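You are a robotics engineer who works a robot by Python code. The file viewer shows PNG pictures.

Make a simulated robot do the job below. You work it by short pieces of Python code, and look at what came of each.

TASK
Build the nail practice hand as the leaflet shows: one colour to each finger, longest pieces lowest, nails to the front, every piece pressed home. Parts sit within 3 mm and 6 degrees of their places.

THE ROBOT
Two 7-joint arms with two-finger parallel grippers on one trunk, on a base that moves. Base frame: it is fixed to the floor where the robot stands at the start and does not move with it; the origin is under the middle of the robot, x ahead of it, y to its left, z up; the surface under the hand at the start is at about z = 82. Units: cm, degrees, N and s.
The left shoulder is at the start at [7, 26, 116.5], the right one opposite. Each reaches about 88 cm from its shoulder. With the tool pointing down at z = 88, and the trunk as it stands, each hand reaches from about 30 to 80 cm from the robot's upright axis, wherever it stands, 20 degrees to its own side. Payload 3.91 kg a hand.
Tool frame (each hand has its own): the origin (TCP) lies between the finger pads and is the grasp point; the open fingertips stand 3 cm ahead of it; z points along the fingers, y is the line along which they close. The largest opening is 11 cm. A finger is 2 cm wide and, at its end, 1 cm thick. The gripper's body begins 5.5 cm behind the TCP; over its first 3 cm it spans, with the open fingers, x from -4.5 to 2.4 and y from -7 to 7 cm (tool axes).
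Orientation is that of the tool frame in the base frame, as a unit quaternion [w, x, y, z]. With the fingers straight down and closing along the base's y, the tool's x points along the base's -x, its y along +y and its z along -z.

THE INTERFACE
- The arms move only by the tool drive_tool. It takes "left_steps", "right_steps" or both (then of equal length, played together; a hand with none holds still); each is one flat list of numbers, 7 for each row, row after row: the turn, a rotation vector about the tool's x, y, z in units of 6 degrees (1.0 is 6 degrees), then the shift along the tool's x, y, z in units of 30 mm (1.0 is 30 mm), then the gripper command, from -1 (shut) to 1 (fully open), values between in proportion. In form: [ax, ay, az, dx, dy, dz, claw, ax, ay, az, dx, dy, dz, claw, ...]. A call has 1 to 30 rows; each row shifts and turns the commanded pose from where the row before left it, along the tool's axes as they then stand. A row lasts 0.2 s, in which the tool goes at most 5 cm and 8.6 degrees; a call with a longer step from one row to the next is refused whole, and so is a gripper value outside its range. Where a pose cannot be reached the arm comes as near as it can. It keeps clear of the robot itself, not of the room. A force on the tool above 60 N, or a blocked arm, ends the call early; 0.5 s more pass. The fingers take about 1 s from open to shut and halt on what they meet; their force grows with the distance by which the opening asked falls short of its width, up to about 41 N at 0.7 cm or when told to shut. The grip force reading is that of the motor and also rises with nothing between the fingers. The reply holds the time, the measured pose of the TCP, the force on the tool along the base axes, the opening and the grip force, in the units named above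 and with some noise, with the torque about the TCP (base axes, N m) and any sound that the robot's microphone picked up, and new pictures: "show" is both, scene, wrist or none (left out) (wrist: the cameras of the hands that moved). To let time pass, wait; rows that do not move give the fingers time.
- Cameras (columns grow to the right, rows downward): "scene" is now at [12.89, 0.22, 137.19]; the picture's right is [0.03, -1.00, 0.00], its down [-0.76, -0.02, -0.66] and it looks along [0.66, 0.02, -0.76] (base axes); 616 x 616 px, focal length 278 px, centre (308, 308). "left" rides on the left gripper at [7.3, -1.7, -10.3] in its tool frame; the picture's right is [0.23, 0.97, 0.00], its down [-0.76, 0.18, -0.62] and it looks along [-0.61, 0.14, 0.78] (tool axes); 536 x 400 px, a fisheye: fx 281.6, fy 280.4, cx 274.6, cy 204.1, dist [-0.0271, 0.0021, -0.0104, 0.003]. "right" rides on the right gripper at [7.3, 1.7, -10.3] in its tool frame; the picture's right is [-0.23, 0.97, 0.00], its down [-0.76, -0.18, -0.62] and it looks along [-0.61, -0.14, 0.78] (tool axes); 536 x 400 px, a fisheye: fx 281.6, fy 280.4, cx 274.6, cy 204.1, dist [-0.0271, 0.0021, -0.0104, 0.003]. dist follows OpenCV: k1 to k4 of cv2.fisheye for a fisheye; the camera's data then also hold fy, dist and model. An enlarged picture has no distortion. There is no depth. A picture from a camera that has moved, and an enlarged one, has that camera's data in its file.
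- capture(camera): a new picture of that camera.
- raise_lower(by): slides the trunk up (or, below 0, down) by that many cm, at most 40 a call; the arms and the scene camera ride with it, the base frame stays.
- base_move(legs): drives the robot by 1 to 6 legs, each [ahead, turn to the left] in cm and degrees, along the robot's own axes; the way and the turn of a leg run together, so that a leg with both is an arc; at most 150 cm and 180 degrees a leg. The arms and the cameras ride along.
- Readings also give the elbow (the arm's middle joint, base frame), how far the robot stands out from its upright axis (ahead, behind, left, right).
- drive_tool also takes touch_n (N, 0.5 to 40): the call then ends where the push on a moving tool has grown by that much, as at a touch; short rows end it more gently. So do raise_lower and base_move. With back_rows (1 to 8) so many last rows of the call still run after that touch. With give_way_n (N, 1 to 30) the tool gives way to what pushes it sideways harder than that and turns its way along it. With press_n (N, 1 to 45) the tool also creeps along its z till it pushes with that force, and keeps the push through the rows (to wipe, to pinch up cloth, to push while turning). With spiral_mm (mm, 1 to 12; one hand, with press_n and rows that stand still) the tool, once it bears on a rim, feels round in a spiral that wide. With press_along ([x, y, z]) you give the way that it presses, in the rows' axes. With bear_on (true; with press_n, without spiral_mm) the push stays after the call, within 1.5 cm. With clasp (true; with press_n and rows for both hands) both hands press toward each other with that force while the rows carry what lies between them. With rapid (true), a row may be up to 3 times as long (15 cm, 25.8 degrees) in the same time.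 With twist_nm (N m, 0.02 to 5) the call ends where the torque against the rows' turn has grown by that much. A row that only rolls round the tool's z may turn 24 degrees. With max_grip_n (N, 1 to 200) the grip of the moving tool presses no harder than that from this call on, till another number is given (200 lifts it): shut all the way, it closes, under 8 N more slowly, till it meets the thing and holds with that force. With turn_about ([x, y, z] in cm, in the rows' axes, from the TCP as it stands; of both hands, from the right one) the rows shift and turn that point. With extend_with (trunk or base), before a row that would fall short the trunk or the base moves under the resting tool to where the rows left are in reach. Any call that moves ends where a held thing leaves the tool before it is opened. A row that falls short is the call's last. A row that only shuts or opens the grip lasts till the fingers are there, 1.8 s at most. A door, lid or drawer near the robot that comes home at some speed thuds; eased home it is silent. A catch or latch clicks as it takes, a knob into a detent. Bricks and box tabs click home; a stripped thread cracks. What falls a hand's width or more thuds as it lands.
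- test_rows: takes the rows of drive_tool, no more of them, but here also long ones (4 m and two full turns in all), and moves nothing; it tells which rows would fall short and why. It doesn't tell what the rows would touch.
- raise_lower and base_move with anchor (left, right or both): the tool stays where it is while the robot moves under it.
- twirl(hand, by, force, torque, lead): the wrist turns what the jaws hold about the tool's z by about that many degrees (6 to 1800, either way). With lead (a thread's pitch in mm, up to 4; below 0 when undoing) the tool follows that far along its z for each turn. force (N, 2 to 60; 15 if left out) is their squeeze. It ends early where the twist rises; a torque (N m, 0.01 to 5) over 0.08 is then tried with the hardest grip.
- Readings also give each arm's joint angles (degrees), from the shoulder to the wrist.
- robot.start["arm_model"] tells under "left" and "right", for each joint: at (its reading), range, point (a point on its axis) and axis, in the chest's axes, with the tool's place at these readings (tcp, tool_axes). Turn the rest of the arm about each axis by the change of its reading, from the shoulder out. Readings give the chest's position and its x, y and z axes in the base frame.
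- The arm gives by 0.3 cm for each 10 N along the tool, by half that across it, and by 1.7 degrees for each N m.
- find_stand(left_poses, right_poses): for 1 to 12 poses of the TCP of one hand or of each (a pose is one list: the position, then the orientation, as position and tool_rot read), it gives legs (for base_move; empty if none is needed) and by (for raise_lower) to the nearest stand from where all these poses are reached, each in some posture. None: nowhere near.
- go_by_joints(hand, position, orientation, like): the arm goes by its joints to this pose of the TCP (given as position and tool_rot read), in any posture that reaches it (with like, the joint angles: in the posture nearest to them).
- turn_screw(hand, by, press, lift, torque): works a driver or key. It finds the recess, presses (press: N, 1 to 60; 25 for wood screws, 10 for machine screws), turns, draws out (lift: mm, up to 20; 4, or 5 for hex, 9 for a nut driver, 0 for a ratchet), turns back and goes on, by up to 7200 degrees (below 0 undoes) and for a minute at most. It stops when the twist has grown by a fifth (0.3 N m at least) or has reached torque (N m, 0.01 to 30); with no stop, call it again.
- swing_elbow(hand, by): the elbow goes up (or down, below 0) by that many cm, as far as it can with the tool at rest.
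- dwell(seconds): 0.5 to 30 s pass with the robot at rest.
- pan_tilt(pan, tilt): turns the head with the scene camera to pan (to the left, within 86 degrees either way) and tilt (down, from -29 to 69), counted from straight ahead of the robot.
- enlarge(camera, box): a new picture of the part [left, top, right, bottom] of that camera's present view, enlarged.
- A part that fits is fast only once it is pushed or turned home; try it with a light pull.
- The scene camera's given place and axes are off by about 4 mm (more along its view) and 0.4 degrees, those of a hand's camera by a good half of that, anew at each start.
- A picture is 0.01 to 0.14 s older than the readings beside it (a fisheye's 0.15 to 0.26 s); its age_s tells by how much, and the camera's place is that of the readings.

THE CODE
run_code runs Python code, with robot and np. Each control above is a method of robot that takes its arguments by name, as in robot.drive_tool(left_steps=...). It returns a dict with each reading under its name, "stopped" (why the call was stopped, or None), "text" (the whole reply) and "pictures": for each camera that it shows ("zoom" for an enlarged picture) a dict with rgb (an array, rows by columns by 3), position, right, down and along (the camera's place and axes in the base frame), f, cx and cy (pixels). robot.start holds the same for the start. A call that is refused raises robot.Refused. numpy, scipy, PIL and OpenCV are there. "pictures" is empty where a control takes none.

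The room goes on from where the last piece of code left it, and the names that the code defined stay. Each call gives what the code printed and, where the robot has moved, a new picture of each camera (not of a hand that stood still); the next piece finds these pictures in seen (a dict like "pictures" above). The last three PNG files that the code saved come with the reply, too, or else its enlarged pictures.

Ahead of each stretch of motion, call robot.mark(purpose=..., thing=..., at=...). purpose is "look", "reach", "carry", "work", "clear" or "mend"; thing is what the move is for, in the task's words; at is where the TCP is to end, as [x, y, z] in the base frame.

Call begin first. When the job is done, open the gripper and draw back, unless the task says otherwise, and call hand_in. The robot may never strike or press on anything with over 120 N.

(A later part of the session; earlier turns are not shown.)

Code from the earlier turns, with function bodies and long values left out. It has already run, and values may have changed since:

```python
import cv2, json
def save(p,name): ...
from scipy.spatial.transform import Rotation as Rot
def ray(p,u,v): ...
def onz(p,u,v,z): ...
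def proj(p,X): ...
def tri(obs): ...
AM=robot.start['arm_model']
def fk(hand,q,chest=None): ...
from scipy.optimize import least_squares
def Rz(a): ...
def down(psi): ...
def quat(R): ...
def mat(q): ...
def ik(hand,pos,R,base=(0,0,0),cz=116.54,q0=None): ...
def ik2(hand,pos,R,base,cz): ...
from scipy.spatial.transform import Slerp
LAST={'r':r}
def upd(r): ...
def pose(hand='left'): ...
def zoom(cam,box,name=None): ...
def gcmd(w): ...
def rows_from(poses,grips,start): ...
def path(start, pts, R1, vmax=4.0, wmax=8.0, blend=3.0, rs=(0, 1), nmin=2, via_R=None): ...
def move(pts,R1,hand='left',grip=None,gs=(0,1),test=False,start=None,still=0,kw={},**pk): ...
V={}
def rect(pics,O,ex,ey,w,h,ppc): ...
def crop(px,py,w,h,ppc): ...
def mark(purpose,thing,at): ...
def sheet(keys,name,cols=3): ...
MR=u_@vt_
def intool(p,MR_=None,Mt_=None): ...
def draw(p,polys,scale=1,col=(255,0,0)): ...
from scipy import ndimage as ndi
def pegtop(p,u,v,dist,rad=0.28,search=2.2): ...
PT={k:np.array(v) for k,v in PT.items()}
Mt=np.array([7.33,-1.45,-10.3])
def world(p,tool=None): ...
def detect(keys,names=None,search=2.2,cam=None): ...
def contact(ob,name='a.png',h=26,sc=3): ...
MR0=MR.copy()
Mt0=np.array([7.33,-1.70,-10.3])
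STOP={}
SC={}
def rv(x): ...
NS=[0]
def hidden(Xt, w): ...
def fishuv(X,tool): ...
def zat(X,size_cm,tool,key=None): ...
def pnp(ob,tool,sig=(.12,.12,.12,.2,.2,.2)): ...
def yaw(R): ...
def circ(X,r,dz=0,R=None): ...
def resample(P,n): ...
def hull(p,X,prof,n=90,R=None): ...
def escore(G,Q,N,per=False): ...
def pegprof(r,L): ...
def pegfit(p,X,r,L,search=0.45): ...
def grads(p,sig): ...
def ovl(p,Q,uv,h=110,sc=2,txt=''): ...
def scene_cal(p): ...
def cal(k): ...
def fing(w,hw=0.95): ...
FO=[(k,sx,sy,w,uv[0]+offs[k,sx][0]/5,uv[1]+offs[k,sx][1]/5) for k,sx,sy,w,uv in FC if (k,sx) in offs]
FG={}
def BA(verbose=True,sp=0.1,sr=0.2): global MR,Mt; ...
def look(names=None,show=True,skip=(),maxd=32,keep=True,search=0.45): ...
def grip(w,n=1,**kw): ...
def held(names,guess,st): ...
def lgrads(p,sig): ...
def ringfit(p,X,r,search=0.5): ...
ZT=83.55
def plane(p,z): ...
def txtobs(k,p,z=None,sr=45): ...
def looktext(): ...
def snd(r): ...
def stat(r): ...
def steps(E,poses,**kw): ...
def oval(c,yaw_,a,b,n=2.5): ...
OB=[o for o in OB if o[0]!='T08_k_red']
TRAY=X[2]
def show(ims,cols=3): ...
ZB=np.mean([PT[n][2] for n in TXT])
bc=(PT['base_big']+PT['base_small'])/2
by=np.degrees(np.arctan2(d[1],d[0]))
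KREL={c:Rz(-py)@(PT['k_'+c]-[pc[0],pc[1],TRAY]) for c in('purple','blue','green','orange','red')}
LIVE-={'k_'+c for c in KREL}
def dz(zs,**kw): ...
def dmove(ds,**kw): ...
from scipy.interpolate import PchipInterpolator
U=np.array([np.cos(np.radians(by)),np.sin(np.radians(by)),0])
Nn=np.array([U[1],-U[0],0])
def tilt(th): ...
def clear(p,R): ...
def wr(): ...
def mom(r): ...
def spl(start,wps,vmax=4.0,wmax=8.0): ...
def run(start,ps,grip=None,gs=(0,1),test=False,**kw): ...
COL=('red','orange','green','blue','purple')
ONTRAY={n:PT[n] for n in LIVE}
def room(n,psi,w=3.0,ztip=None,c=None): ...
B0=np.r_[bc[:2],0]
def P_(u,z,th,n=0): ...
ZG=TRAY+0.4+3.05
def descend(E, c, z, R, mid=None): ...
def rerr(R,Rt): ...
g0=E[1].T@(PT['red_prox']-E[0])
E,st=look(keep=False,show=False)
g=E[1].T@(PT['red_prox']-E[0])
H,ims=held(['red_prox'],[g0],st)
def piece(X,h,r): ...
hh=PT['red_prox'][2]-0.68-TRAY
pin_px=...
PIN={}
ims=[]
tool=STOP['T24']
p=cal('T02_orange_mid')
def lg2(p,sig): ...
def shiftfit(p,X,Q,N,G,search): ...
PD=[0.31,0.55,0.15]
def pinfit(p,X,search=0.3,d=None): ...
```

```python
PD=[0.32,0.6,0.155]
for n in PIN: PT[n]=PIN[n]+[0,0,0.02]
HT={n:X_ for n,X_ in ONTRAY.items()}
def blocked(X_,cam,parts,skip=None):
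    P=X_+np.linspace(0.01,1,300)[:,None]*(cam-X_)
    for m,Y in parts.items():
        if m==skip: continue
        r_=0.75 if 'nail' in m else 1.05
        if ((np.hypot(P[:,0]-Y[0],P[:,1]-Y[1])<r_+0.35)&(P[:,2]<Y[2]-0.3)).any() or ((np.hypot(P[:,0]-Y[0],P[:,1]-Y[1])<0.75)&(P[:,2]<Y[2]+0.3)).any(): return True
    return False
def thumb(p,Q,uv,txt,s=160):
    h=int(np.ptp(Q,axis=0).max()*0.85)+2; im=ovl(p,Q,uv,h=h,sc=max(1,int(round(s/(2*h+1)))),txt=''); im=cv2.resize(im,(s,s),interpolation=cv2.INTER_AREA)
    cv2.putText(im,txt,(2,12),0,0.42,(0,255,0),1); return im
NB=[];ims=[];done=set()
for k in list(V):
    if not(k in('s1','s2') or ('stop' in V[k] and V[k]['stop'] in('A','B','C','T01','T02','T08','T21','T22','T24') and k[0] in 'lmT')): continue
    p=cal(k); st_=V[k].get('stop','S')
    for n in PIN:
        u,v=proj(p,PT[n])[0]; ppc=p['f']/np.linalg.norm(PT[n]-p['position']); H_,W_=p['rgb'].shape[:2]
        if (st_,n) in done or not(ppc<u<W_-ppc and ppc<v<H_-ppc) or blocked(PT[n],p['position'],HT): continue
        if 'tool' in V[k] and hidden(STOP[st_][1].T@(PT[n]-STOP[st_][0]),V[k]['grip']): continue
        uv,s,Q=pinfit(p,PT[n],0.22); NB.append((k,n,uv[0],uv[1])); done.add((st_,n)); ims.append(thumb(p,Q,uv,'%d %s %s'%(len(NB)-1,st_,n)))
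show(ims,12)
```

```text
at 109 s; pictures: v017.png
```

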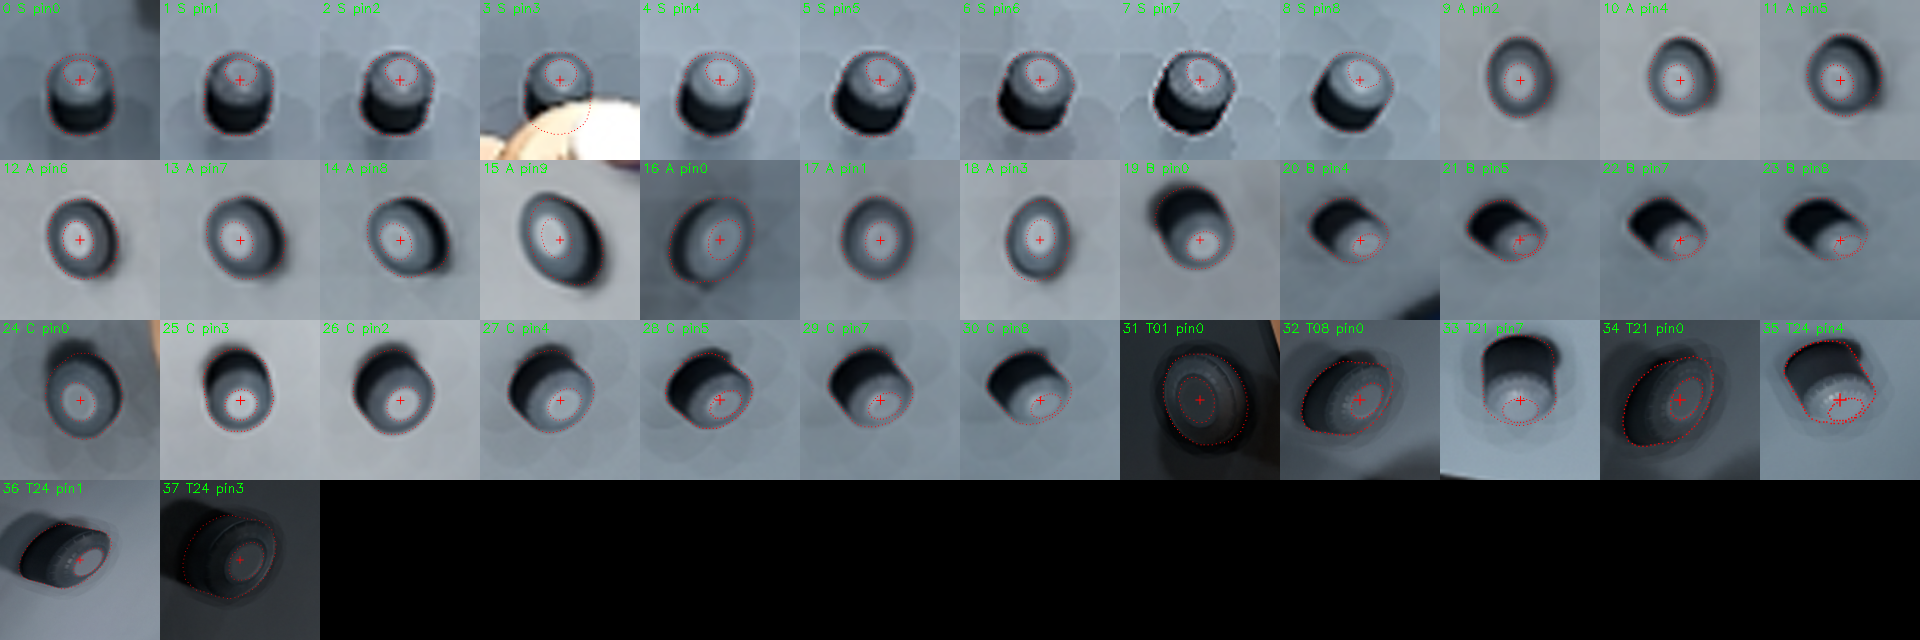

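```python
OB+=[o for o in NB if not(o[0]=='s1' and o[1]=='pin3')]
for k in list(V):
    if k[:4] in('T03_','T09_','T24_') and k[4:] in PT and not k[4:].startswith('pin') and not k[4:].startswith('k_'):
        n=k[4:]; uv,s,Q=pegfit(cal(k),PT[n],0.345,0.8,0.25); OB.append((k,n,uv[0],uv[1]))
UNSET={'A','B','C','T01','T02','T04','T08','T21','T22','T23'}
def BA(verbose=True):
    global MR,Mt,TRAY
    stops=sorted({V[o[0]]['stop'] for o in OB if 'tool' in V[o[0]]}); names=sorted({o[1] for o in OB})
    tool={V[k]['stop']:V[k]['tool'] for k in V if 'stop' in V[k]}
    s0=V['s1']; S0=np.stack([s0['right'],s0['down'],s0['along']],1)
    oi=np.array([names.index(o[1]) for o in OB]); ci=np.array([stops.index(V[o[0]]['stop']) if 'tool' in V[o[0]] else len(stops) for o in OB])
    def dr(k,u,v):
        d=np.array([(u+.5-V[k]['cx'])/V[k]['f'],(v+.5-V[k]['cy'])/V[k]['f'],1]); return d/np.linalg.norm(d)
    dirs=np.array([dr(o[0],o[2],o[3]) for o in OB]); fd=np.array([dr(o[0],o[4],o[5]) for o in FO]); fa=np.array([o[1:4] for o in FO])
    P0=np.array([PT[n] for n in names]); ns=len(stops); t0=np.array([tool[s][0] for s in stops]); R0=np.array([tool[s][1] for s in stops])
    sg=np.array([[.22]*3+[.25]*3 if s in UNSET else [.09]*3+[.15]*3 for s in stops]); pins=np.array([n.startswith('pin') for n in names])
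    def unpack(x):
        mt=Mt0+x[:3]; mr=rv(x[3:6])@MR0; st=x[15:15+6*ns].reshape(-1,6); t=t0+st[:,:3]; R=rv(st[:,3:])@R0
        cp=np.vstack([t+R@mt,s0['position']+x[6:9]]); cR=np.concatenate([R@mr,[rv(x[9:12])@S0]])
        return mt,mr,st,t,R,cp,cR,P0+x[15+6*ns:].reshape(-1,3)
    def f(x,raw=False):
        mt,mr,st,t,R,cp,cR,P=unpack(x); d=P[oi]-cp[ci]
        e=np.cross(np.einsum('nij,ni->nj',cR[ci],d),dirs)
        fr=np.cross((np.c_[fa[:,0]*(0.95+x[12]),fa[:,1]*(fa[:,2]/2+0.07+x[13]),np.full(len(fa),3+x[14])]-mt)@mr,fd).ravel()
        if raw: return e,fr
        e=e/(0.008+0.0003*np.linalg.norm(d,axis=1,keepdims=True)); e=e/(1+(np.linalg.norm(e,axis=1,keepdims=True)/2.5)**2)**0.3
        return np.r_[e.ravel(),fr/0.008,(P[pins,2]-P[pins,2].mean())/0.01,x[:3]/0.25,x[3:6]/0.25,x[6:9]/0.5,x[9:12]/0.5,x[12]/0.08,x[13]/0.08,x[14]/0.05,(st/sg).ravel(),x[15+6*ns:]/2.0]
    s=least_squares(f,np.zeros(15+6*ns+3*len(names)),method='lm',max_nfev=40*(15+6*ns+3*len(names)))
    Mt,MR,st,t,R,cp,cR,P=unpack(s.x); e,fr=f(s.x,True)
    for n,X_ in zip(names,P): PT[n]=X_
    for i,k in enumerate(stops): STOP[k]=(t[i],R[i])
    SC['c']=(cp[-1],cR[-1]); FG.update(hw=0.95+s.x[12],dy=0.07+s.x[13],tip=3+s.x[14])
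    TRAY=tri([(cal('m6'),486.5,285),(cal('l5'),483,121.5),(cal('s2'),545.5,136)])[0][2]
    if verbose:
        sd=np.sqrt(np.diag(np.linalg.inv(s.jac.T@s.jac)))
        print('Mt',Mt,'sd',sd[:3],'rot',s.x[3:6],{k:round(float(v),3) for k,v in FG.items()},'TRAY',round(TRAY,2),'pin z',P[pins,2].mean())
        if verbose>1:
            for k,a in zip(stops,st): print('stop',k,a)
        en=np.linalg.norm(e,axis=1); print('cost',round(s.cost,1),'n',len(OB),'rms',round(np.sqrt((en**2).mean()),4),[(OB[i][0],OB[i][1],round(float(en[i]),3)) for i in np.argsort(-en)[:6]])
BA(2)
for n in PT:
    if 'prox' in n or 'mid' in n or n[0] in 'kbt': print(n,PT[n],round(PT[n][2]-0.68-TRAY,2))
E=STOP['T24']; g=E[1].T@(PT['red_prox']-E[0]); H,ims=held(['red_prox'],[g],'T24'); print(g,H)
```

```text
Mt [  7.54  -1.55 -10.54] sd [0.03 0.03 0.06] rot [-0.05  0.04 -0.25] {'hw': 0.968, 'dy': 0.113, 'tip': 3.014} TRAY 83.34 pin z 83.86921105850845
stop A [-0.08 -0.01 -0.16  0.03  0.01 -0.1 ]
stop B [ 0.02 -0.01 -0.06  0.16 -0.01  0.25]
stop C [ 0.41  0.48  0.34  0.24 -0.11 -0.13]
stop T01 [ 0.08 -0.    0.28 -0.11 -0.02  0.15]
stop T02 [-0.02 -0.1  -0.08 -0.12  0.04 -0.03]
stop T03 [-0.14 -0.06 -0.03  0.    0.05 -0.05]
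stop T04 [ 0.01  0.01 -0.18 -0.02  0.05  0.03]
stop T08 [ 0.09 -0.1  -0.09  0.09  0.04  0.04]
stop T09 [ 0.02  0.05  0.1   0.06 -0.12  0.07]
stop T21 [ 0.18 -0.17 -0.07  0.19  0.04  0.09]
stop T22 [ 0.03 -0.06 -0.13 -0.01 -0.02 -0.04]
stop T23 [-0.07  0.02  0.15  0.04 -0.07 -0.13]
stop T24 [ 0.   -0.01 -0.08 -0.08 -0.04 -0.06]
cost 34.5 n 139 rms 0.0111 [('s1', 'blue_mid', 0.045), ('l5', 'purple_prox', 0.041), ('l2', 'pin0', 0.037), ('l2', 'wrist_big', 0.036), ('l2', 'wrist_small', 0.033), ('l2', 'pin3', 0.03)]
blue_mid [74.22  3.71 86.65] 2.64
orange_mid [67.92  2.85 86.57] 2.56
orange_prox [60.15  3.42 88.  ] 3.98
purple_prox [ 66.98 -12.4   87.26] 3.24
blue_prox [ 62.6  -14.98  88.06] 4.04
red_prox [ 57.12 -17.09  87.49] 3.47
green_mid [ 59.85 -20.82  86.86] 2.84
purple_mid [ 56.   -24.44  86.18] 2.17
green_prox [ 71.26 -32.55  88.34] 4.33
k_purple [54.36 -3.65 92.58] 8.56
k_blue [54.65 -5.82 93.28] 9.27
k_green [54.95 -8.1  93.68] 9.66
k_orange [ 55.24 -10.33  93.28] 9.27
k_red [ 55.66 -13.26  89.81] 5.8
base_big [56.65 25.3  84.59] 0.58
base_small [56.52 27.59 84.62] 0.6
txtN [60.99 23.72 83.58] -0.43
txtT [60.79 26.82 83.58] -0.43
txtR [60.6  29.66 83.58] -0.44
[-0.34  0.1  -0.74] {'red_prox': array([-0.37, -0.01, -0.74])}
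at 109 s; pictures: 275_zoom.png
```

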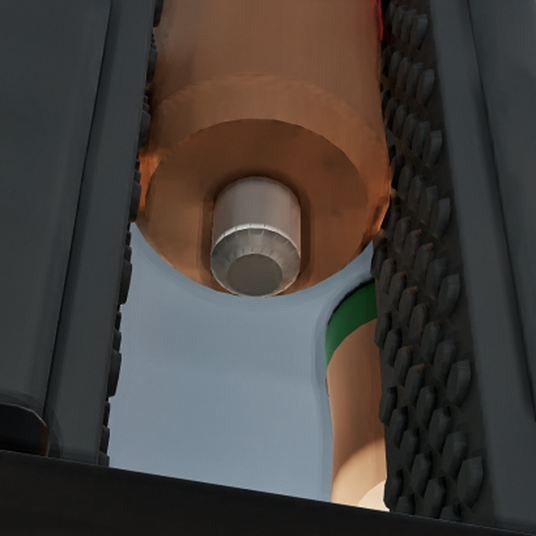

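```python
def setK(zf):
    global bc,by,KREL,ZB,ZT,U,Nn,B0
    K=np.array([PT['k_'+c] for c in('purple','blue','green','orange','red')]); pc=K[:4].mean(0); d=np.linalg.svd(K[:,:2]-K[:,:2].mean(0))[2][0]; d*=np.sign(d[1]); py=np.degrees(np.arctan2(d[1],d[0]))
    KREL={c:Rz(-py)@(PT['k_'+c]-[pc[0],pc[1],TRAY]) for c in COL}
    bc=(PT['base_big']+PT['base_small'])/2; d=PT['base_small']-PT['base_big']; by=np.degrees(np.arctan2(d[1],d[0]))
    U=np.array([np.cos(np.radians(by)),np.sin(np.radians(by)),0]); Nn=np.array([U[1],-U[0],0]); B0=np.r_[bc[:2],0]
    for c in COL: PT['K_'+c]=np.r_[bc[:2],zf]+Rz(by)@KREL[c]
setK(88.0); print(by,[PT['K_'+c] for c in COL])
STAND={'K_'+c:'peg' for c in COL}
BUILT={}
HP={}
def inhand(n,E,H):
    ax=E[1].T@np.array([0,0,-1.]); ax[1]=0; L=PT[n][2]-TRAY
    HP.update(n=n,peg=H,ax=ax,L=L,foot=H+ax*L)
def Rplace(psi=None):
    # tool orientation that holds the piece upright
    return down(by-180 if psi is None else psi)@Rot.from_euler('y',-np.arcsin(HP['ax'][0])).as_matrix()
inhand('red_prox',E,H['red_prox']); del ONTRAY['red_prox']
Rt=Rplace(); print(HP,Rt@HP['ax'])
tg=PT['K_red']; seat=tg-[0,0,0.68]-Rt@HP['foot']; print(seat)
def carry_path(E,seat,Rt,hov,lift=None,zc=None):
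    p=E[0]; top=seat+[0,0,hov]; zc=zc or top[2]+3.2; lift=lift or 93.0
    d=np.r_[top[:2]-p[:2],0]; d/=np.linalg.norm(d)
    a=[(p+[0,0,1.5],E[1]),(np.r_[p[:2],lift]+d*0.6,E[1])]
    Rm=Slerp([0,1],Rot.from_matrix([E[1],Rt]))(0.45).as_matrix()
    a+=[(np.r_[(p+(top-p)*0.4)[:2],lift+(zc-lift)*0.65],Rm),(np.r_[top[:2],zc]-d*5,Rt),(np.r_[top[:2],top[2]+2.0],Rt)]
    ps=spl(E,a)
    return ps[:-1]+[(top+[0,0,z],Rt) for z in(1.6,0.8,0.25,0,0,0)]
ps=carry_path(E,seat,Rt,1.45); print(np.array([p for p,R in ps]))
if run(E,ps,test=True):
    mark('carry','red long piece',seat); r=run(E,ps)
    zat(tg,14,pose(),'chk'); show([draw(world(V['chk']),[circ(PT['K_'+c],0.345) for c in COL],1.6),zoom('scene',[160,235,263,338])['rgb']])
```

```text
93.33191520582494 [array([56.97, 20.11, 94.48]), array([56.77, 23.06, 97.95]), array([56.65, 25.31, 98.34]), array([56.52, 27.6 , 97.95]), array([56.4 , 29.79, 97.24])]
{'n': 'red_prox', 'peg': array([-0.37, -0.01, -0.74]), 'ax': array([-0.01,  0.  ,  1.  ]), 'L': np.float64(4.15070000436306), 'foot': array([-0.39, -0.01,  3.41])} [ 0. -0. -1.]
[56.95 20.48 97.21]
[[ 57.   -16.74  88.82]
 [ 57.   -16.28  92.54]
 [ 57.   -13.82  95.21]
 [ 56.99 -10.34  96.6 ]
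 [ 56.99  -6.71  97.59]
 [ 56.98  -3.06  98.47]
 [ 56.98   0.59  99.39]
 [ 56.98   4.24 100.29]
 [ 56.97   7.91 101.07]
 [ 56.97  11.63 101.64]
 [ 56.96  15.38 101.86]
 [ 56.96  19.05 101.15]
 [ 56.95  20.48 100.26]
 [ 56.95  20.48  99.46]
 [ 56.95  20.48  98.91]
 [ 56.95  20.48  98.66]
 [ 56.95  20.48  98.66]
 [ 56.95  20.48  98.66]]
18 left hand would fall short: row 12, 13 (row 12: joint 3, 5 at its end (1 is at the shoulder); short by 1.7 cm and 0.0 degrees; another posture of the arm reaches the last pose; with extend_with the robot looks for a place from which the rows are in reach)
at 109 s; pictures: scene
```

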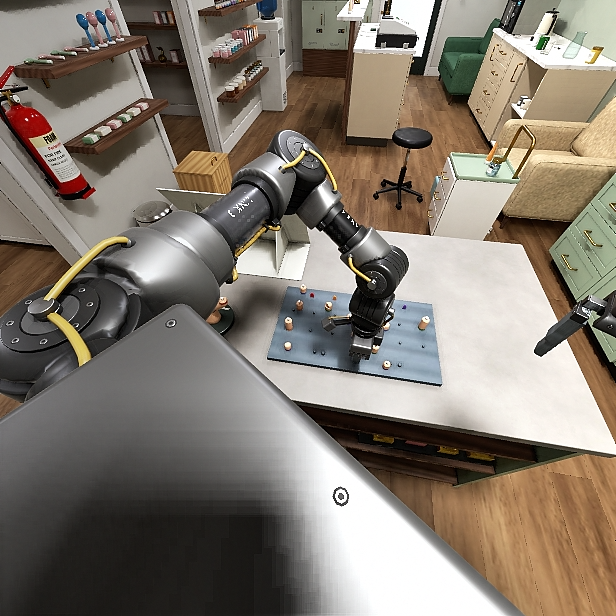

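```python
m=AM['left']; AX=np.array(m['axis']); AX/=np.linalg.norm(AX,axis=1)[:,None]; PP=np.array(m['point']); AT=np.array(m['at']); RG=np.array(m['range'])
def rod(a,ang,v):
    c,s=np.cos(ang)[:,None],np.sin(ang)[:,None]; return v*c+np.cross(a,v)*s+a*((v@a)[:,None])*(1-c)
g1,g2,g3,g4=np.meshgrid(np.arange(20,171,3.),np.arange(-22,112,3.),np.arange(-146,-50,3.),np.arange(20,144,2.5),indexing='ij')
Q=np.stack([g.ravel() for g in(g1,g2,g3,g4)],1); dq=np.radians(Q-AT[:4])
dv=np.tile([0,0,-1.],(len(Q),1))
for i in range(4): dv=rod(AX[i],-dq[:,i],dv)
z0=np.array(m['tool_axes'][2]); a5,a6=AX[4],AX[5]
# a5.dv = a5.Rot(a6,t6) z0
A_=a5@z0; B_=a5@np.cross(a6,z0); ph=np.arctan2(B_,A_); cc=np.clip(dv@a5/np.hypot(A_,B_),-1,1); best=[]
for sgn in(1,-1):
    t6=ph+sgn*np.arccos(cc); v=rod(a6,t6,np.tile(z0,(len(Q),1)))
    vp=v-(v@a5)[:,None]*a5; dp=dv-(dv@a5)[:,None]*a5; t5=np.arctan2(np.cross(vp,dp)@a5,(vp*dp).sum(1))
    q5=(np.degrees(t5)+AT[4]+180)%360-180; q6=(np.degrees(t6)+AT[5]+180)%360-180
    ok=(np.abs(q5)<84)&(np.abs(q6)<115); best.append((ok,q5,q6,t5,t6)); print(ok.mean())
ok,q5,q6,t5,t6=max(best,key=lambda b:b[0].mean())
QQ=np.c_[Q,q5,q6][ok]; ang=np.c_[dq,t5,t6][ok]; P=np.tile(np.array(m['tcp']),(len(QQ),1))
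for i in range(5,-1,-1): P=PP[i]+rod(AX[i],ang[:,i],P-PP[i])
MG=np.minimum(QQ-RG[:6,0],RG[:6,1]-QQ).min(1)
def vox(sel):
    G=np.full((70,80,45),-1.); I=np.round((P[sel]-[-20,-50,-75])/2).astype(int); k=((I>=0)&(I<G.shape)).all(1); np.maximum.at(G,tuple(I[k].T),MG[sel][k]); return G
G75=vox(QQ[:,1]<78); Gall=vox(QQ[:,1]<200)
def marg(G,X_,b,cz):
    p=(np.atleast_2d(X_)-[b[0],b[1],cz])@Rz(b[2]); return ndi.map_coordinates(G,((p-[-20,-50,-75])/2).T,order=1,cval=-1)
picks=np.array([[71.2,-32.6,86.8],[76.8,-27.3,87],[75.9,-20.3,87],[73.2,0.5,87],[53.7,1.5,87],[56,-24.4,87],[53.7,1.5,96]])
places=np.array([[57,20,97],[57,20,103],[56.4,29.8,100],[56.4,29.8,105],[56.4,29.8,110],[56.6,25.3,113]])
res=[]
for bx in np.arange(-2,13,2.):
  for by_ in np.arange(-30,1,2.):
    if bx*0.99+by_*0.137>8.5: continue
    for h in np.arange(-40,11,5.):
      for cz in np.arange(116,143,3.):
        a=marg(G75,picks,(bx,by_,h),cz); b=marg(G75,places,(bx,by_,h),cz); res.append((min(a.min(),b.min()),bx,by_,h,cz))
res.sort(reverse=True)
for x in res[:10]: print(np.round(x,1),marg(G75,picks,x[1:4],x[4]).round(),marg(G75,places,x[1:4],x[4]).round())
for cz in(129,133,137,141): print('now',cz,marg(Gall,picks,(7.8,-15.7,-24.6),cz).round(),marg(G75,places,(7.8,-15.7,-24.6),cz).round(),marg(Gall,places,(7.8,-15.7,-24.6),cz).round())
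```

```text
0.015142156862745098
0.4927066993464052
[  3.  12. -30.  -5. 137.] [11.  3. 23. 29. 30. 25. 24.] [25. 18. 19.  9.  3.  4.]
[  2.3  12.  -30.    0.  128. ] [ 7.  5. 19. 25. 24. 25. 20.] [17. 12. 12.  8.  3.  2.]
[  2.  12. -30.   0. 131.] [ 6.  2. 19. 26. 26. 25. 22.] [19. 15. 16. 10.  6.  5.]
[  1.7  10.  -30.    0.  125. ] [ 5.  2. 17. 23. 23. 25. 19.] [15. 11. 10.  6.  2.  2.]
[  1.5  12.  -28.    0.  128. ] [ 4.  1. 18. 25. 24. 24. 21.] [17. 13. 12.  8.  4.  4.]
[  1.4  12.  -26.   -5.  134. ] [ 4.  1. 20. 28. 27. 25. 21.] [21. 15. 15.  8.  4.  3.]
[  1.3  12.  -28.    0.  125. ] [ 5.  3. 19. 24. 22. 24. 18.] [15. 11. 10.  5.  1.  2.]
[  1.1  10.  -28.   -5.  131. ] [ 8.  1. 20. 26. 26. 25. 22.] [18. 12. 13.  7.  3.  1.]
[  1.  12. -28.  -5. 134.] [10.  8. 23. 28. 28. 25. 21.] [21. 14. 14.  6.  3.  1.]
[  1.  12. -30.  -5. 134.] [14. 11. 24. 28. 28. 25. 21.] [21. 14. 13.  5.  2.  1.]
now 129 [19. 18. 25. 25. 20. 25. 10.] [-1. -1. -1. -1. -1. -1.] [ 8. -1. 25. 11. -1. -1.]
now 133 [15.  6. 25. 28. 25. 25. 14.] [-1. -1. -1. -1. -1. -1.] [16.  4. 29. 23.  8. -1.]
now 137 [ 8.  1. 26. 31. 30. 27. 19.] [-1. -1. -1. -1. -1. -1.] [25. 12. 32. 29. 20.  2.]
now 141 [-1. -1. 20. 33. 34. 28. 23.] [ 6. -1. -1. -1. -1. -1.] [32. 20. 36. 31. 29. 12.]
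at 109 s; pictures: none, as the robot has not moved
```

```python
mark('carry','red long piece',seat)
p0=pose()[0]; c0=LAST['r']['chest position'][2]
r=upd(robot.raise_lower(by=7)); stat(r); print(r['chest position'],pose()[0]-p0)
E1=(E[0]+[0,0,r['chest position'][2]-c0],E[1])
def carry2(E,seat,Rt,hov,zc=None,first=[]):
    p=(first[-1][0] if first else E[0]); top=seat+[0,0,hov]; zc=zc or top[2]+2.8
    d=np.r_[top[:2]-p[:2],0]; d/=np.linalg.norm(d)
    Rm=Slerp([0,1],Rot.from_matrix([E[1],Rt]))(0.5).as_matrix()
    a=first+[(np.r_[(p+(top-p)*0.45)[:2],p[2]+(zc-p[2])*0.68],Rm),(np.r_[top[:2],zc]-d*5,Rt),(np.r_[top[:2],top[2]+1.8],Rt)]
    return spl(E,a)+[(top+[0,0,z],Rt) for z in(1.1,0.5,0.12,0,0,0)]
ps=carry2(E1,seat,Rt,1.45)
if run(E1,ps,test=True):
    r=run(E1,ps)
    zat(tg,14,pose(),'chk'); show([draw(world(V['chk']),[circ(PT['K_'+c],0.345) for c in COL],1.6),zoom('scene',[160,245,263,348])['rgb']])
```

```text
stopped None pos [57.08, -16.71, 93.81] F [-0.6, -0.1, 0.3] None T [0.01, -0.04, 0.0] w 2.07 gf 9.8 t 110.4 []
[7.71, -15.66, 135.67] [0.08 0.04 6.98]
17 every row is in reach
n 17 t 114.0 err [0.1  0.1  0.19] [-0.15 -0.01 -0.42] F [-0.1, 0.6, 0.1] w 2.07 q [99.6, 88.2, -124.1, 118.7, -68.2, -11.2, 55.7] cz 135.69 ["left joints allow a turn about the tool's z of: [220.0, -110.0]"]
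at 114 s; pictures: scene, right, left, v018.png
```

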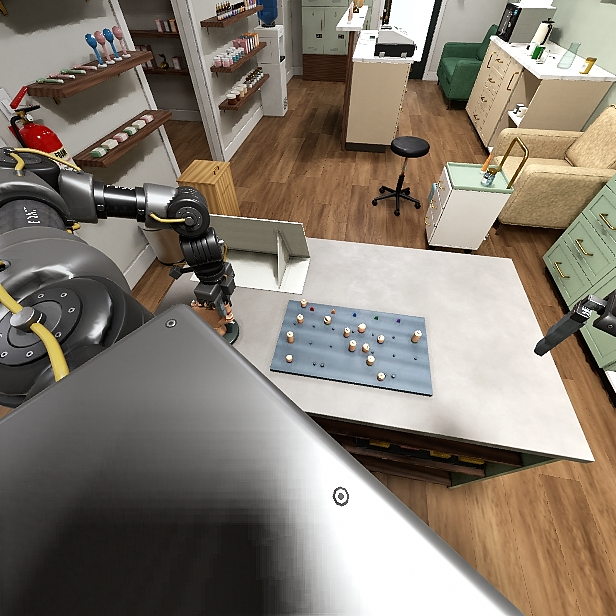

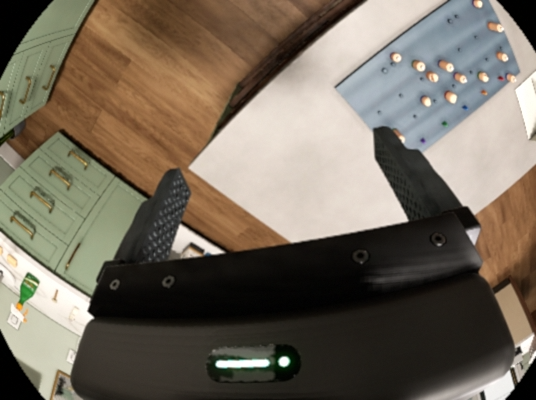

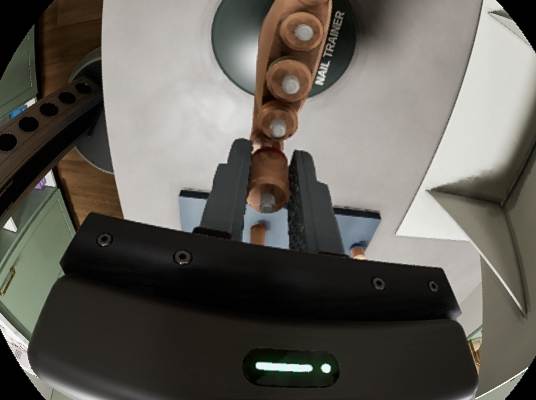

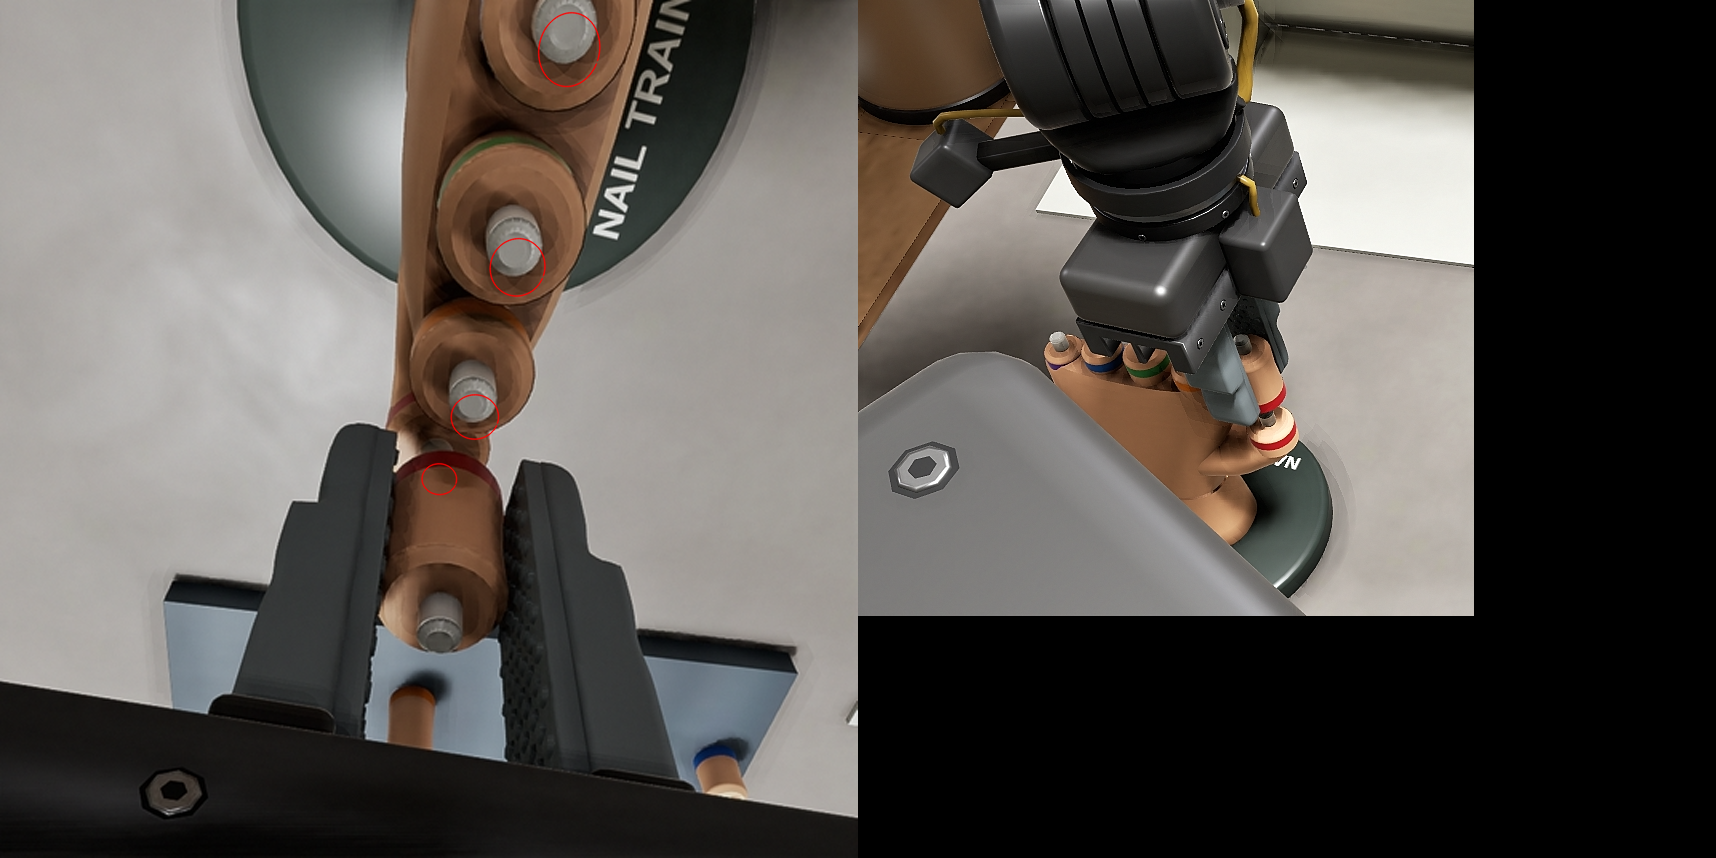

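```python
TXT={'txtN':(135,240),'txtT':(385,225),'txtR':(615,210)}
def visible(X_,tool,w,m=0.0):
    Xt=tool[1].T@(X_-tool[0]); uv=fishuv(X_,tool)[0]
    return not hidden(Xt,w) and 14<uv[0]<522 and 12<uv[1]<390 and np.hypot(uv[0]-274.6,uv[1]-204)<262
def heldblock(X_,tool):
    if not HP: return False
    P=Mt+np.linspace(0,1,200)[:,None]*(tool[1].T@(X_-tool[0])-Mt); f=HP['foot']
    return bool(((np.hypot(P[:,0]-f[0],P[:,1])<HP.get('r',1.05)+0.35)&(P[:,2]<f[2])&(P[:,2]>HP['peg'][2])).any())
import io,contextlib
def lookstand(skip=(),text=True,keep=True,search=0.55,disp=True):
    NS[0]+=1; st='T%02d'%NS[0]; tool=pose('left'); w=LAST['r']['left_gripper_width']; ob=[]; ims=[]; cam=tool[0]+tool[1]@Mt
    for n in STAND:
        if n in skip or not visible(PT[n],tool,w) or heldblock(PT[n],tool) or heldblock(PT[n]-[0,0,0.5],tool): continue
        if blocked(PT[n]-[0,0,0.3],cam,{m:PT[m] for m in STAND}|BUILT,n): continue
        k=st+'_'+n; p=zat(PT[n],3.6,tool,k); p['stop']=st
        uv,s,Q=pegfit(world(p),PT[n],0.345,0.8,search); ob.append((k,n,uv[0],uv[1])); ims.append(thumb(p,Q,uv,n,200))
    if text:
        k=st+'_text'; zat([60.8,26.6,ZT],9.5,tool,k)['stop']=st
        with contextlib.redirect_stdout(io.StringIO()): ob+=txtobs(k,world(V[k]))
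    E,x,res=pnp(ob,tool,sig=(.1,.1,.1,.15,.15,.15)) if ob else (tool,np.zeros(6),[])
    print(st,'corr',x,{o[1]:round(float(e),3) for o,e in zip(ob,res)}); STOP[st]=E
    if keep: OB.extend([o for o,e in zip(ob,res) if e<0.15])
    return E,st,ims
E,st,ims=lookstand(); H,im2=held(['red_prox'],[HP['peg']],st); print(H,HP['peg'])
print('off',E[0]+E[1]@HP['foot']-(PT['K_red']-[0,0,0.68]),rerr(E[1],Rt))
V['hp2']=zat(E[0]+E[1]@np.array([0,0,3.]),6,E)
show(ims+im2,5); show([draw(world(V['hp2'],E),piece(E[0]+E[1]@H['red_prox'],HP['L']-0.68,1.09)+[circ(PT['K_red'],0.345,-0.68)],1.6)])
```

```text
T25 corr [ 0.08 -0.2   0.07 -0.25 -0.07 -0.11] {'K_orange': 0.008, 'K_green': 0.004, 'K_blue': 0.014, 'txtN': 0.003, 'txtT': 0.007, 'txtR': 0.01}
{'red_prox': array([-0.37, -0.01, -0.74])} [-0.37 -0.01 -0.74]
off [ 0.18 -0.12  1.71] [-0.4  -0.08 -0.53]
at 114 s; pictures: v019.png, v020.png
```

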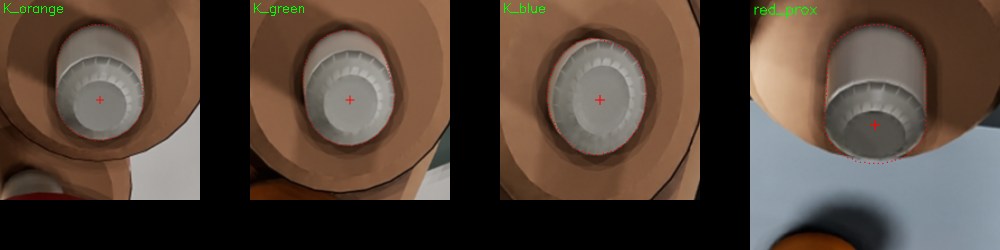

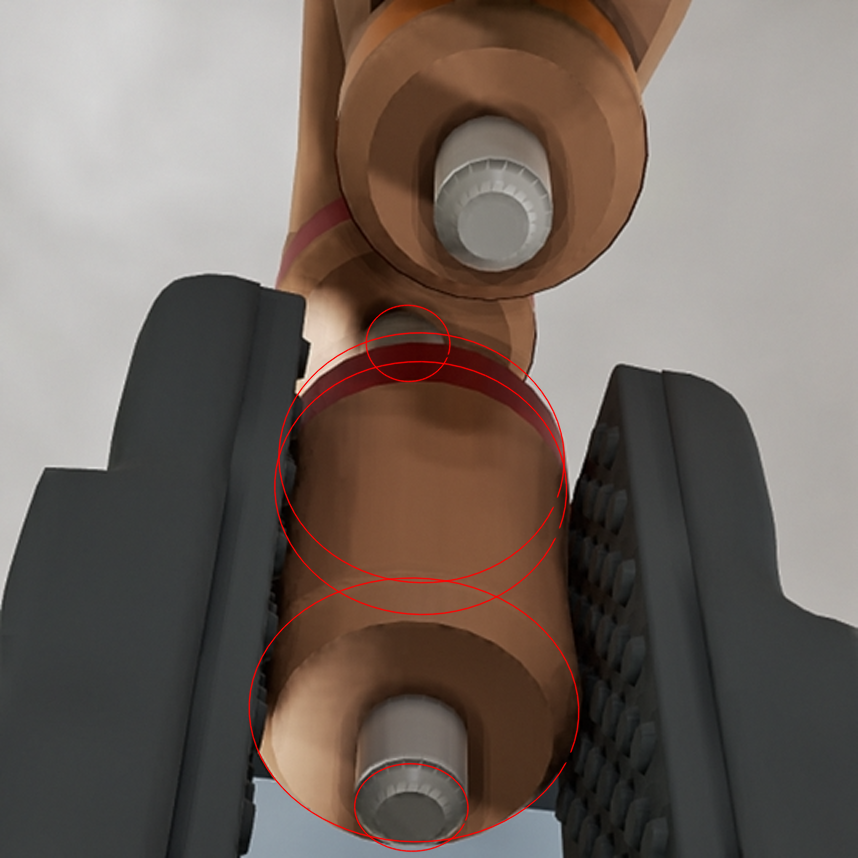

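```python
def footoff(E,tg): return E[0]+E[1]@HP['foot']-(tg-[0,0,0.68])
def seat_for(R,tg): return tg-[0,0,0.68]-R@HP['foot']
def lower(E,tg,zs,R=None,fr=None,**kw):
    R=E[1] if R is None else R; s=seat_for(R,tg); d=np.r_[(E[0]-s)[:2],0]; fr=fr or [0.3,0]
    return steps(E,[(s+[0,0,z]+d*(fr[i] if i<len(fr) else 0),R) for i,z in enumerate(zs)],**kw)
r=lower(E,tg,[1.4,1.15,1.05,1.05,1.05],Rt)
E,st,ims=lookstand(); off=footoff(E,tg); print('off',off,rerr(E[1],Rt))
```

```text
stopped None pos [56.85, 20.58, 98.28] F [0.6, 0.5, -0.3] [0.02, -0.24, -0.17] T [0.01, 0.02, 0.0] w 2.07 gf 9.1 t 115.2 ["left joints allow a turn about the tool's z of: [220.0, -110.0]"]
T26 corr [ 0.05 -0.03  0.01 -0.32 -0.16 -0.11] {'K_orange': 0.003, 'K_green': 0.009, 'K_blue': 0.019, 'txtN': 0.008, 'txtT': 0.01, 'txtR': 0.008}
off [-0.06  0.08  1.08] [ 0.09  0.09 -0.12]
at 115 s; pictures: scene, left, 292_zoom.png, 293_zoom.png, 294_zoom.png
```

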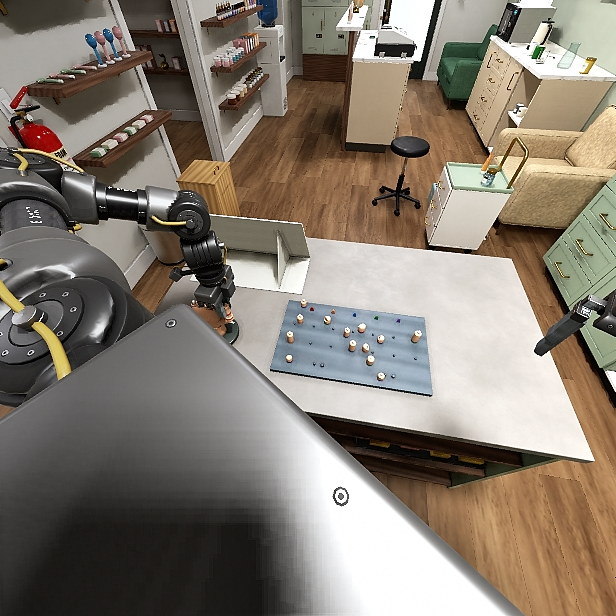

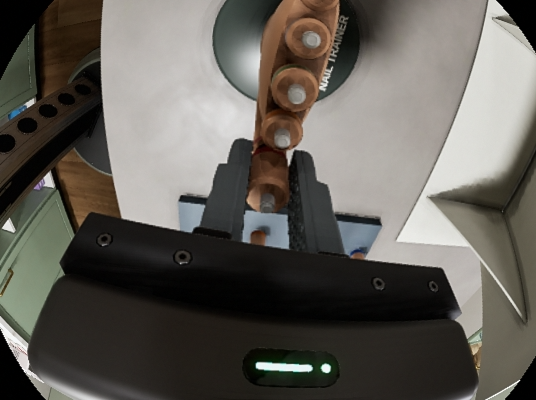

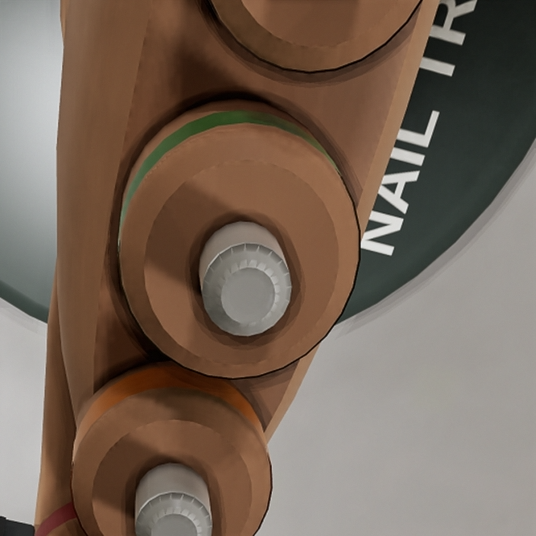

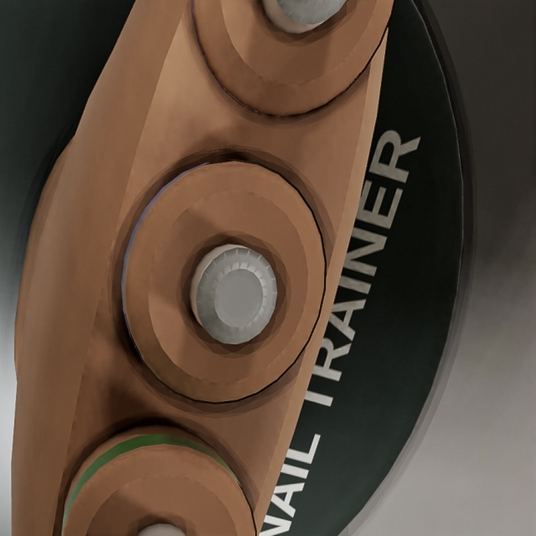

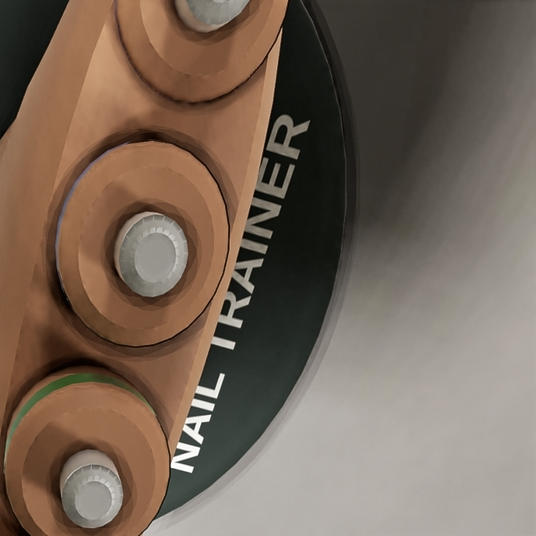

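```python
mark('work','red long piece pressed home',seat_for(E[1],tg))
r=lower(E,tg,[0.9,0.75,0.6,0.4,0.2,0.2,0.2,0.2],touch_n=3.5)
E,st,ims=lookstand(); off=footoff(E,tg); print('off',off,rerr(E[1],Rt)); H,im2=held(['red_prox'],[HP['peg']],st); print(H)
show([zoom('scene',[195,285,245,335])['rgb']])
```

```text
stopped None pos [56.86, 20.55, 97.24] F [1.7, -1.4, -0.9] [1.0, -1.19, -0.16] T [-0.08, -0.04, -0.02] w 2.07 gf 9.6 t 117.1 ["left joints allow a turn about the tool's z of: [220.0, -110.0]", 'heard: snap']
T27 corr [ 0.07 -0.12 -0.02 -0.27  0.01 -0.08] {'K_orange': 0.004, 'K_green': 0.007, 'K_blue': 0.012, 'txtR': 0.025}
off [-0.03 -0.05  0.  ] [-0.02  0.09 -0.09]
{'red_prox': array([-0.36, -0.01, -0.74])}
at 117 s; pictures: scene, left, v021.png
```

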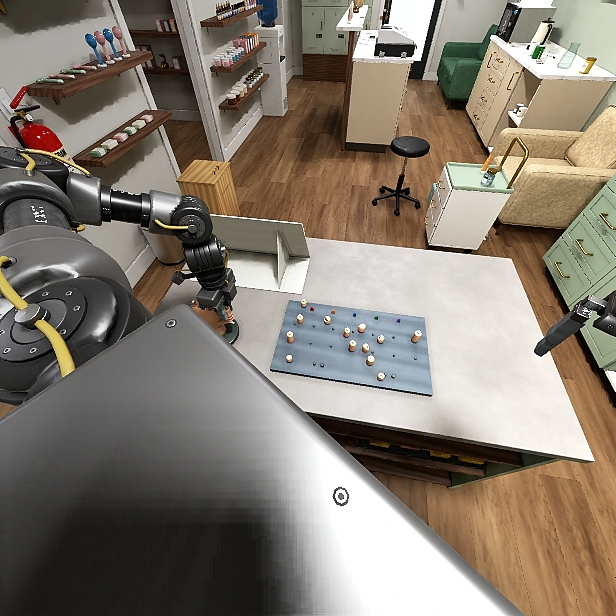

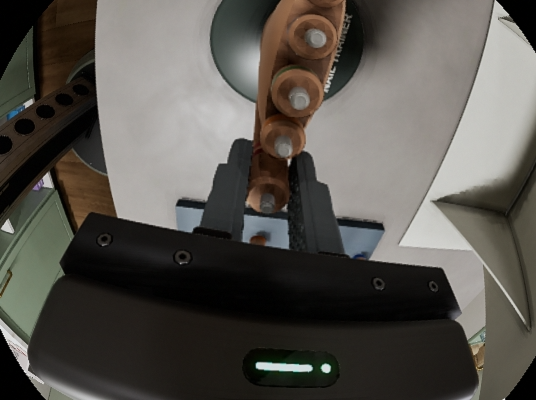

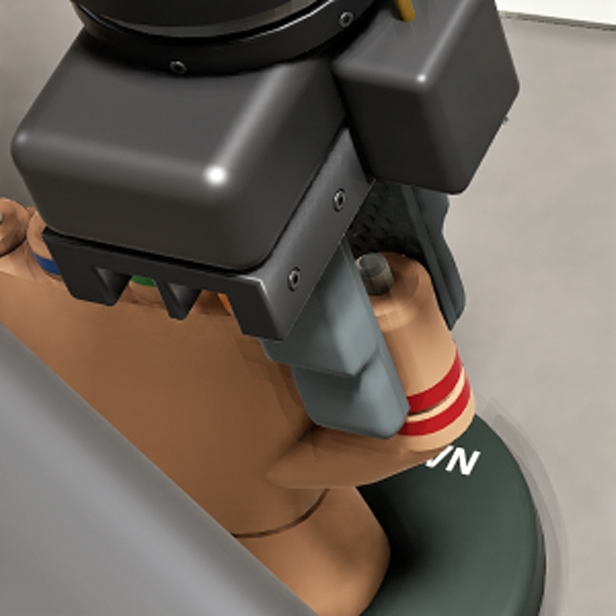

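```python
PINZ=np.mean([PT[n][2] for n in PIN]); PINS=set(PIN)
def newpin(n): PT['pin_'+n]=np.r_[PT[n][:2],PINZ]; PINS.add('pin_'+n)
newpin('red_prox'); newpin('wrist_small')
def looktray(skip=(),keep=True,maxd=26,search=0.5):
    NS[0]+=1; st='T%02d'%NS[0]; tool=pose('left'); w=LAST['r']['left_gripper_width']; ob=[]; ims=[]; cam=tool[0]+tool[1]@Mt
    def usable(n): return n not in skip and visible(PT[n],tool,w) and visible(PT[n]-[0,0,0.5],tool,w) and np.linalg.norm(PT[n]-cam)<maxd and not heldblock(PT[n],tool) and not blocked(PT[n]-[0,0,0.2],cam,ONTRAY,n)
    for n in sorted(LIVE):
        if not usable(n): continue
        k=st+'_'+n; p=zat(PT[n],3.6,tool,k); p['stop']=st
        uv,s,Q=pegfit(world(p),PT[n],0.345,0.8,search); ob.append((k,n,uv[0],uv[1])); ims.append(thumb(p,Q,uv,n))
    E=pnp(ob,tool,sig=(.1,.1,.1,.15,.15,.15))[0] if len(ob)>=2 else tool
    for n in sorted(PINS):
        if not usable(n): continue
        k=st+'_'+n; p=zat(PT[n],3.2,tool,k); p['stop']=st
        uv,s,Q=pinfit(world(p,E),PT[n],0.2 if len(ob)>=2 else 0.35); ob.append((k,n,uv[0],uv[1])); ims.append(thumb(p,Q,uv,n))
    E,x,res=pnp(ob,tool,sig=(.1,.1,.1,.15,.15,.15)) if ob else (tool,np.zeros(6),[])
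    print(st,'corr',x,'n',len(ob),'med',np.round(np.median(res),3) if ob else None,{o[1]:round(float(e),3) for o,e in zip(ob,res) if e>0.04}); STOP[st]=E
    if keep: OB.extend([o for o,e in zip(ob,res) if e<0.12 or o[1].endswith('mid')])
    return E,st,ims
def top_of_stand(): return max([PT[n][2]+0.15 for n in STAND]+[X_[2] for X_ in BUILT.values()])
def settle(top,R,zs=(1.1,0.5,0.12,0,0,0)): return [(top+[0,0,z],R) for z in zs]
def reach_path(E,c,R,ztop,zclear,via_R=None):
    # from the stand: straight up clear of it, over to the tray, down to a hover
    p=E[0]; top=np.r_[c[:2],ztop+0.7+3.0]; zc=max(zclear+3.0+0.9,p[2]+1.5); d=np.r_[top[:2]-p[:2],0]; L=np.linalg.norm(d); d/=L
    dyaw=(yaw(R)-yaw(E[1])+180)%360-180
    if via_R is not None: dyaw=via_R
    Rs=lambda s: down(yaw(E[1])+dyaw*s)
    yedge=max(3.0,p[1]-17.5)
    a=[(np.r_[p[:2],zc-0.6],E[1]),(np.r_[(p+d*yedge*0.6)[:2],zc+0.5],Rs(0.05))]
    if L>yedge+12: a+=[(np.r_[(p+d*(yedge+(L-yedge)*0.45))[:2],top[2]+2.5+(zc-top[2]-2.5)*0.6],Rs(0.55))]
    a+=[(np.r_[(top-d*3)[:2],top[2]+3.6],Rs(0.97)),(top+[0,0,1.8],R)]
    return splz(E,a)+settle(top,R)
def splz(start,wps,vmax=4.2,wmax=8.2):
    # like spl, but for upright poses with any amount of yaw
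    W=[start]+wps; ys=np.degrees(np.unwrap([np.radians(yaw(R)) for p,R in W]))
    Y=np.array([np.r_[p,np.degrees(Rot.from_matrix(down(y).T@R).as_rotvec())[:2],y] for (p,R),y in zip(W,ys)])
    cost=lambda Y: np.maximum(np.linalg.norm(np.diff(Y[:,:3],axis=0),axis=1)/vmax,np.linalg.norm(np.diff(Y[:,3:],axis=0),axis=1)/wmax)+1e-6
    s=np.r_[0,np.cumsum(cost(Y))]; f=PchipInterpolator(s,Y); u=np.linspace(0,s[-1],500); c=np.r_[0,np.cumsum(cost(f(u)))]
    n=int(np.ceil(c[-1]+0.9)); w=np.ones(n); w[0]=0.5; w[-1]=0.6
    return [(y[:3],down(y[5])@rv([y[3],y[4],0])) for y in f(np.interp(np.cumsum(w)/w.sum()*c[-1],c,u))]
NAME=lambda n: n.split('_')[0]+' '+{'prox':'long piece','mid':'middle piece','tip':'tip','nail':'nail'}[n.split('_')[1]]
def placed(n,under):
    PT['S_'+n]=PT[under]+[0,0,HP['L']-0.68]; STAND.pop(under); STAND['S_'+n]='peg'; RIG.append(('S_'+n,under,HP['L']-0.68)); newpin(n); HP.clear()
RIG=[]
r=dz([-0.1,-0.08,0]); 
placed('red_prox','K_red')
mark('clear','red long piece',E[0]+[0,0,5]); r=grip(3.2)
n='orange_prox'; Rp=down(by-180); c=PT[n]+U*0.15
ps=reach_path(E,c,Rp,PT[n][2]+0.12,PT['S_red_prox'][2]+0.15); print(np.array([p for p,R in ps]))
if run(E,ps,test=True):
    mark('reach',NAME(n),np.r_[c[:2],ZG]); r=run(E,ps)
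    E,st,ims=looktray(); print(E[1].T@(PT[n]-E[0]),rerr(E[1],Rp)); show(ims,12)
```

```text
stopped None pos [56.9, 20.54, 97.23] F [-1.8, -0.6, 3.8] None T [-0.03, 0.02, -0.1] w 2.07 gf 9.4 t 118.0 ["left joints allow a turn about the tool's z of: [220.0, -110.0]"]
grip None w 3.16 gf 0.0 F [0.6, 0.6, -0.2] pos [57.11, 20.6, 97.26] []
[[ 56.93  20.43  99.21]
 [ 57.18  19.07 102.43]
 [ 57.9   15.35 101.47]
 [ 58.54  12.    99.41]
 [ 59.15   8.78  97.14]
 [ 59.76   5.6   94.82]
 [ 60.15   3.57  93.62]
 [ 60.15   3.57  92.92]
 [ 60.15   3.57  92.32]
 [ 60.15   3.57  91.94]
 [ 60.15   3.57  91.82]
 [ 60.15   3.57  91.82]
 [ 60.15   3.57  91.82]]
13 every row is in reach
n 13 t 121.8 err [ 0.11  0.18 -0.09] [0.24 0.25 0.23] F [0.7, -0.1, -1.1] w 3.16 q [85.1, 56.3, -123.1, 111.6, -55.9, -15.3, 79.7] cz 135.21 ["left joints allow a turn about the tool's z of: [250.0, -90.0]"]
T28 corr [ 0.07 -0.04 -0.   -0.02  0.02  0.03] n 4 med 0.006 {}
[-0.29 -0.18  3.73] [0.22 0.27 0.26]
at 122 s; pictures: scene, left, v022.png
```

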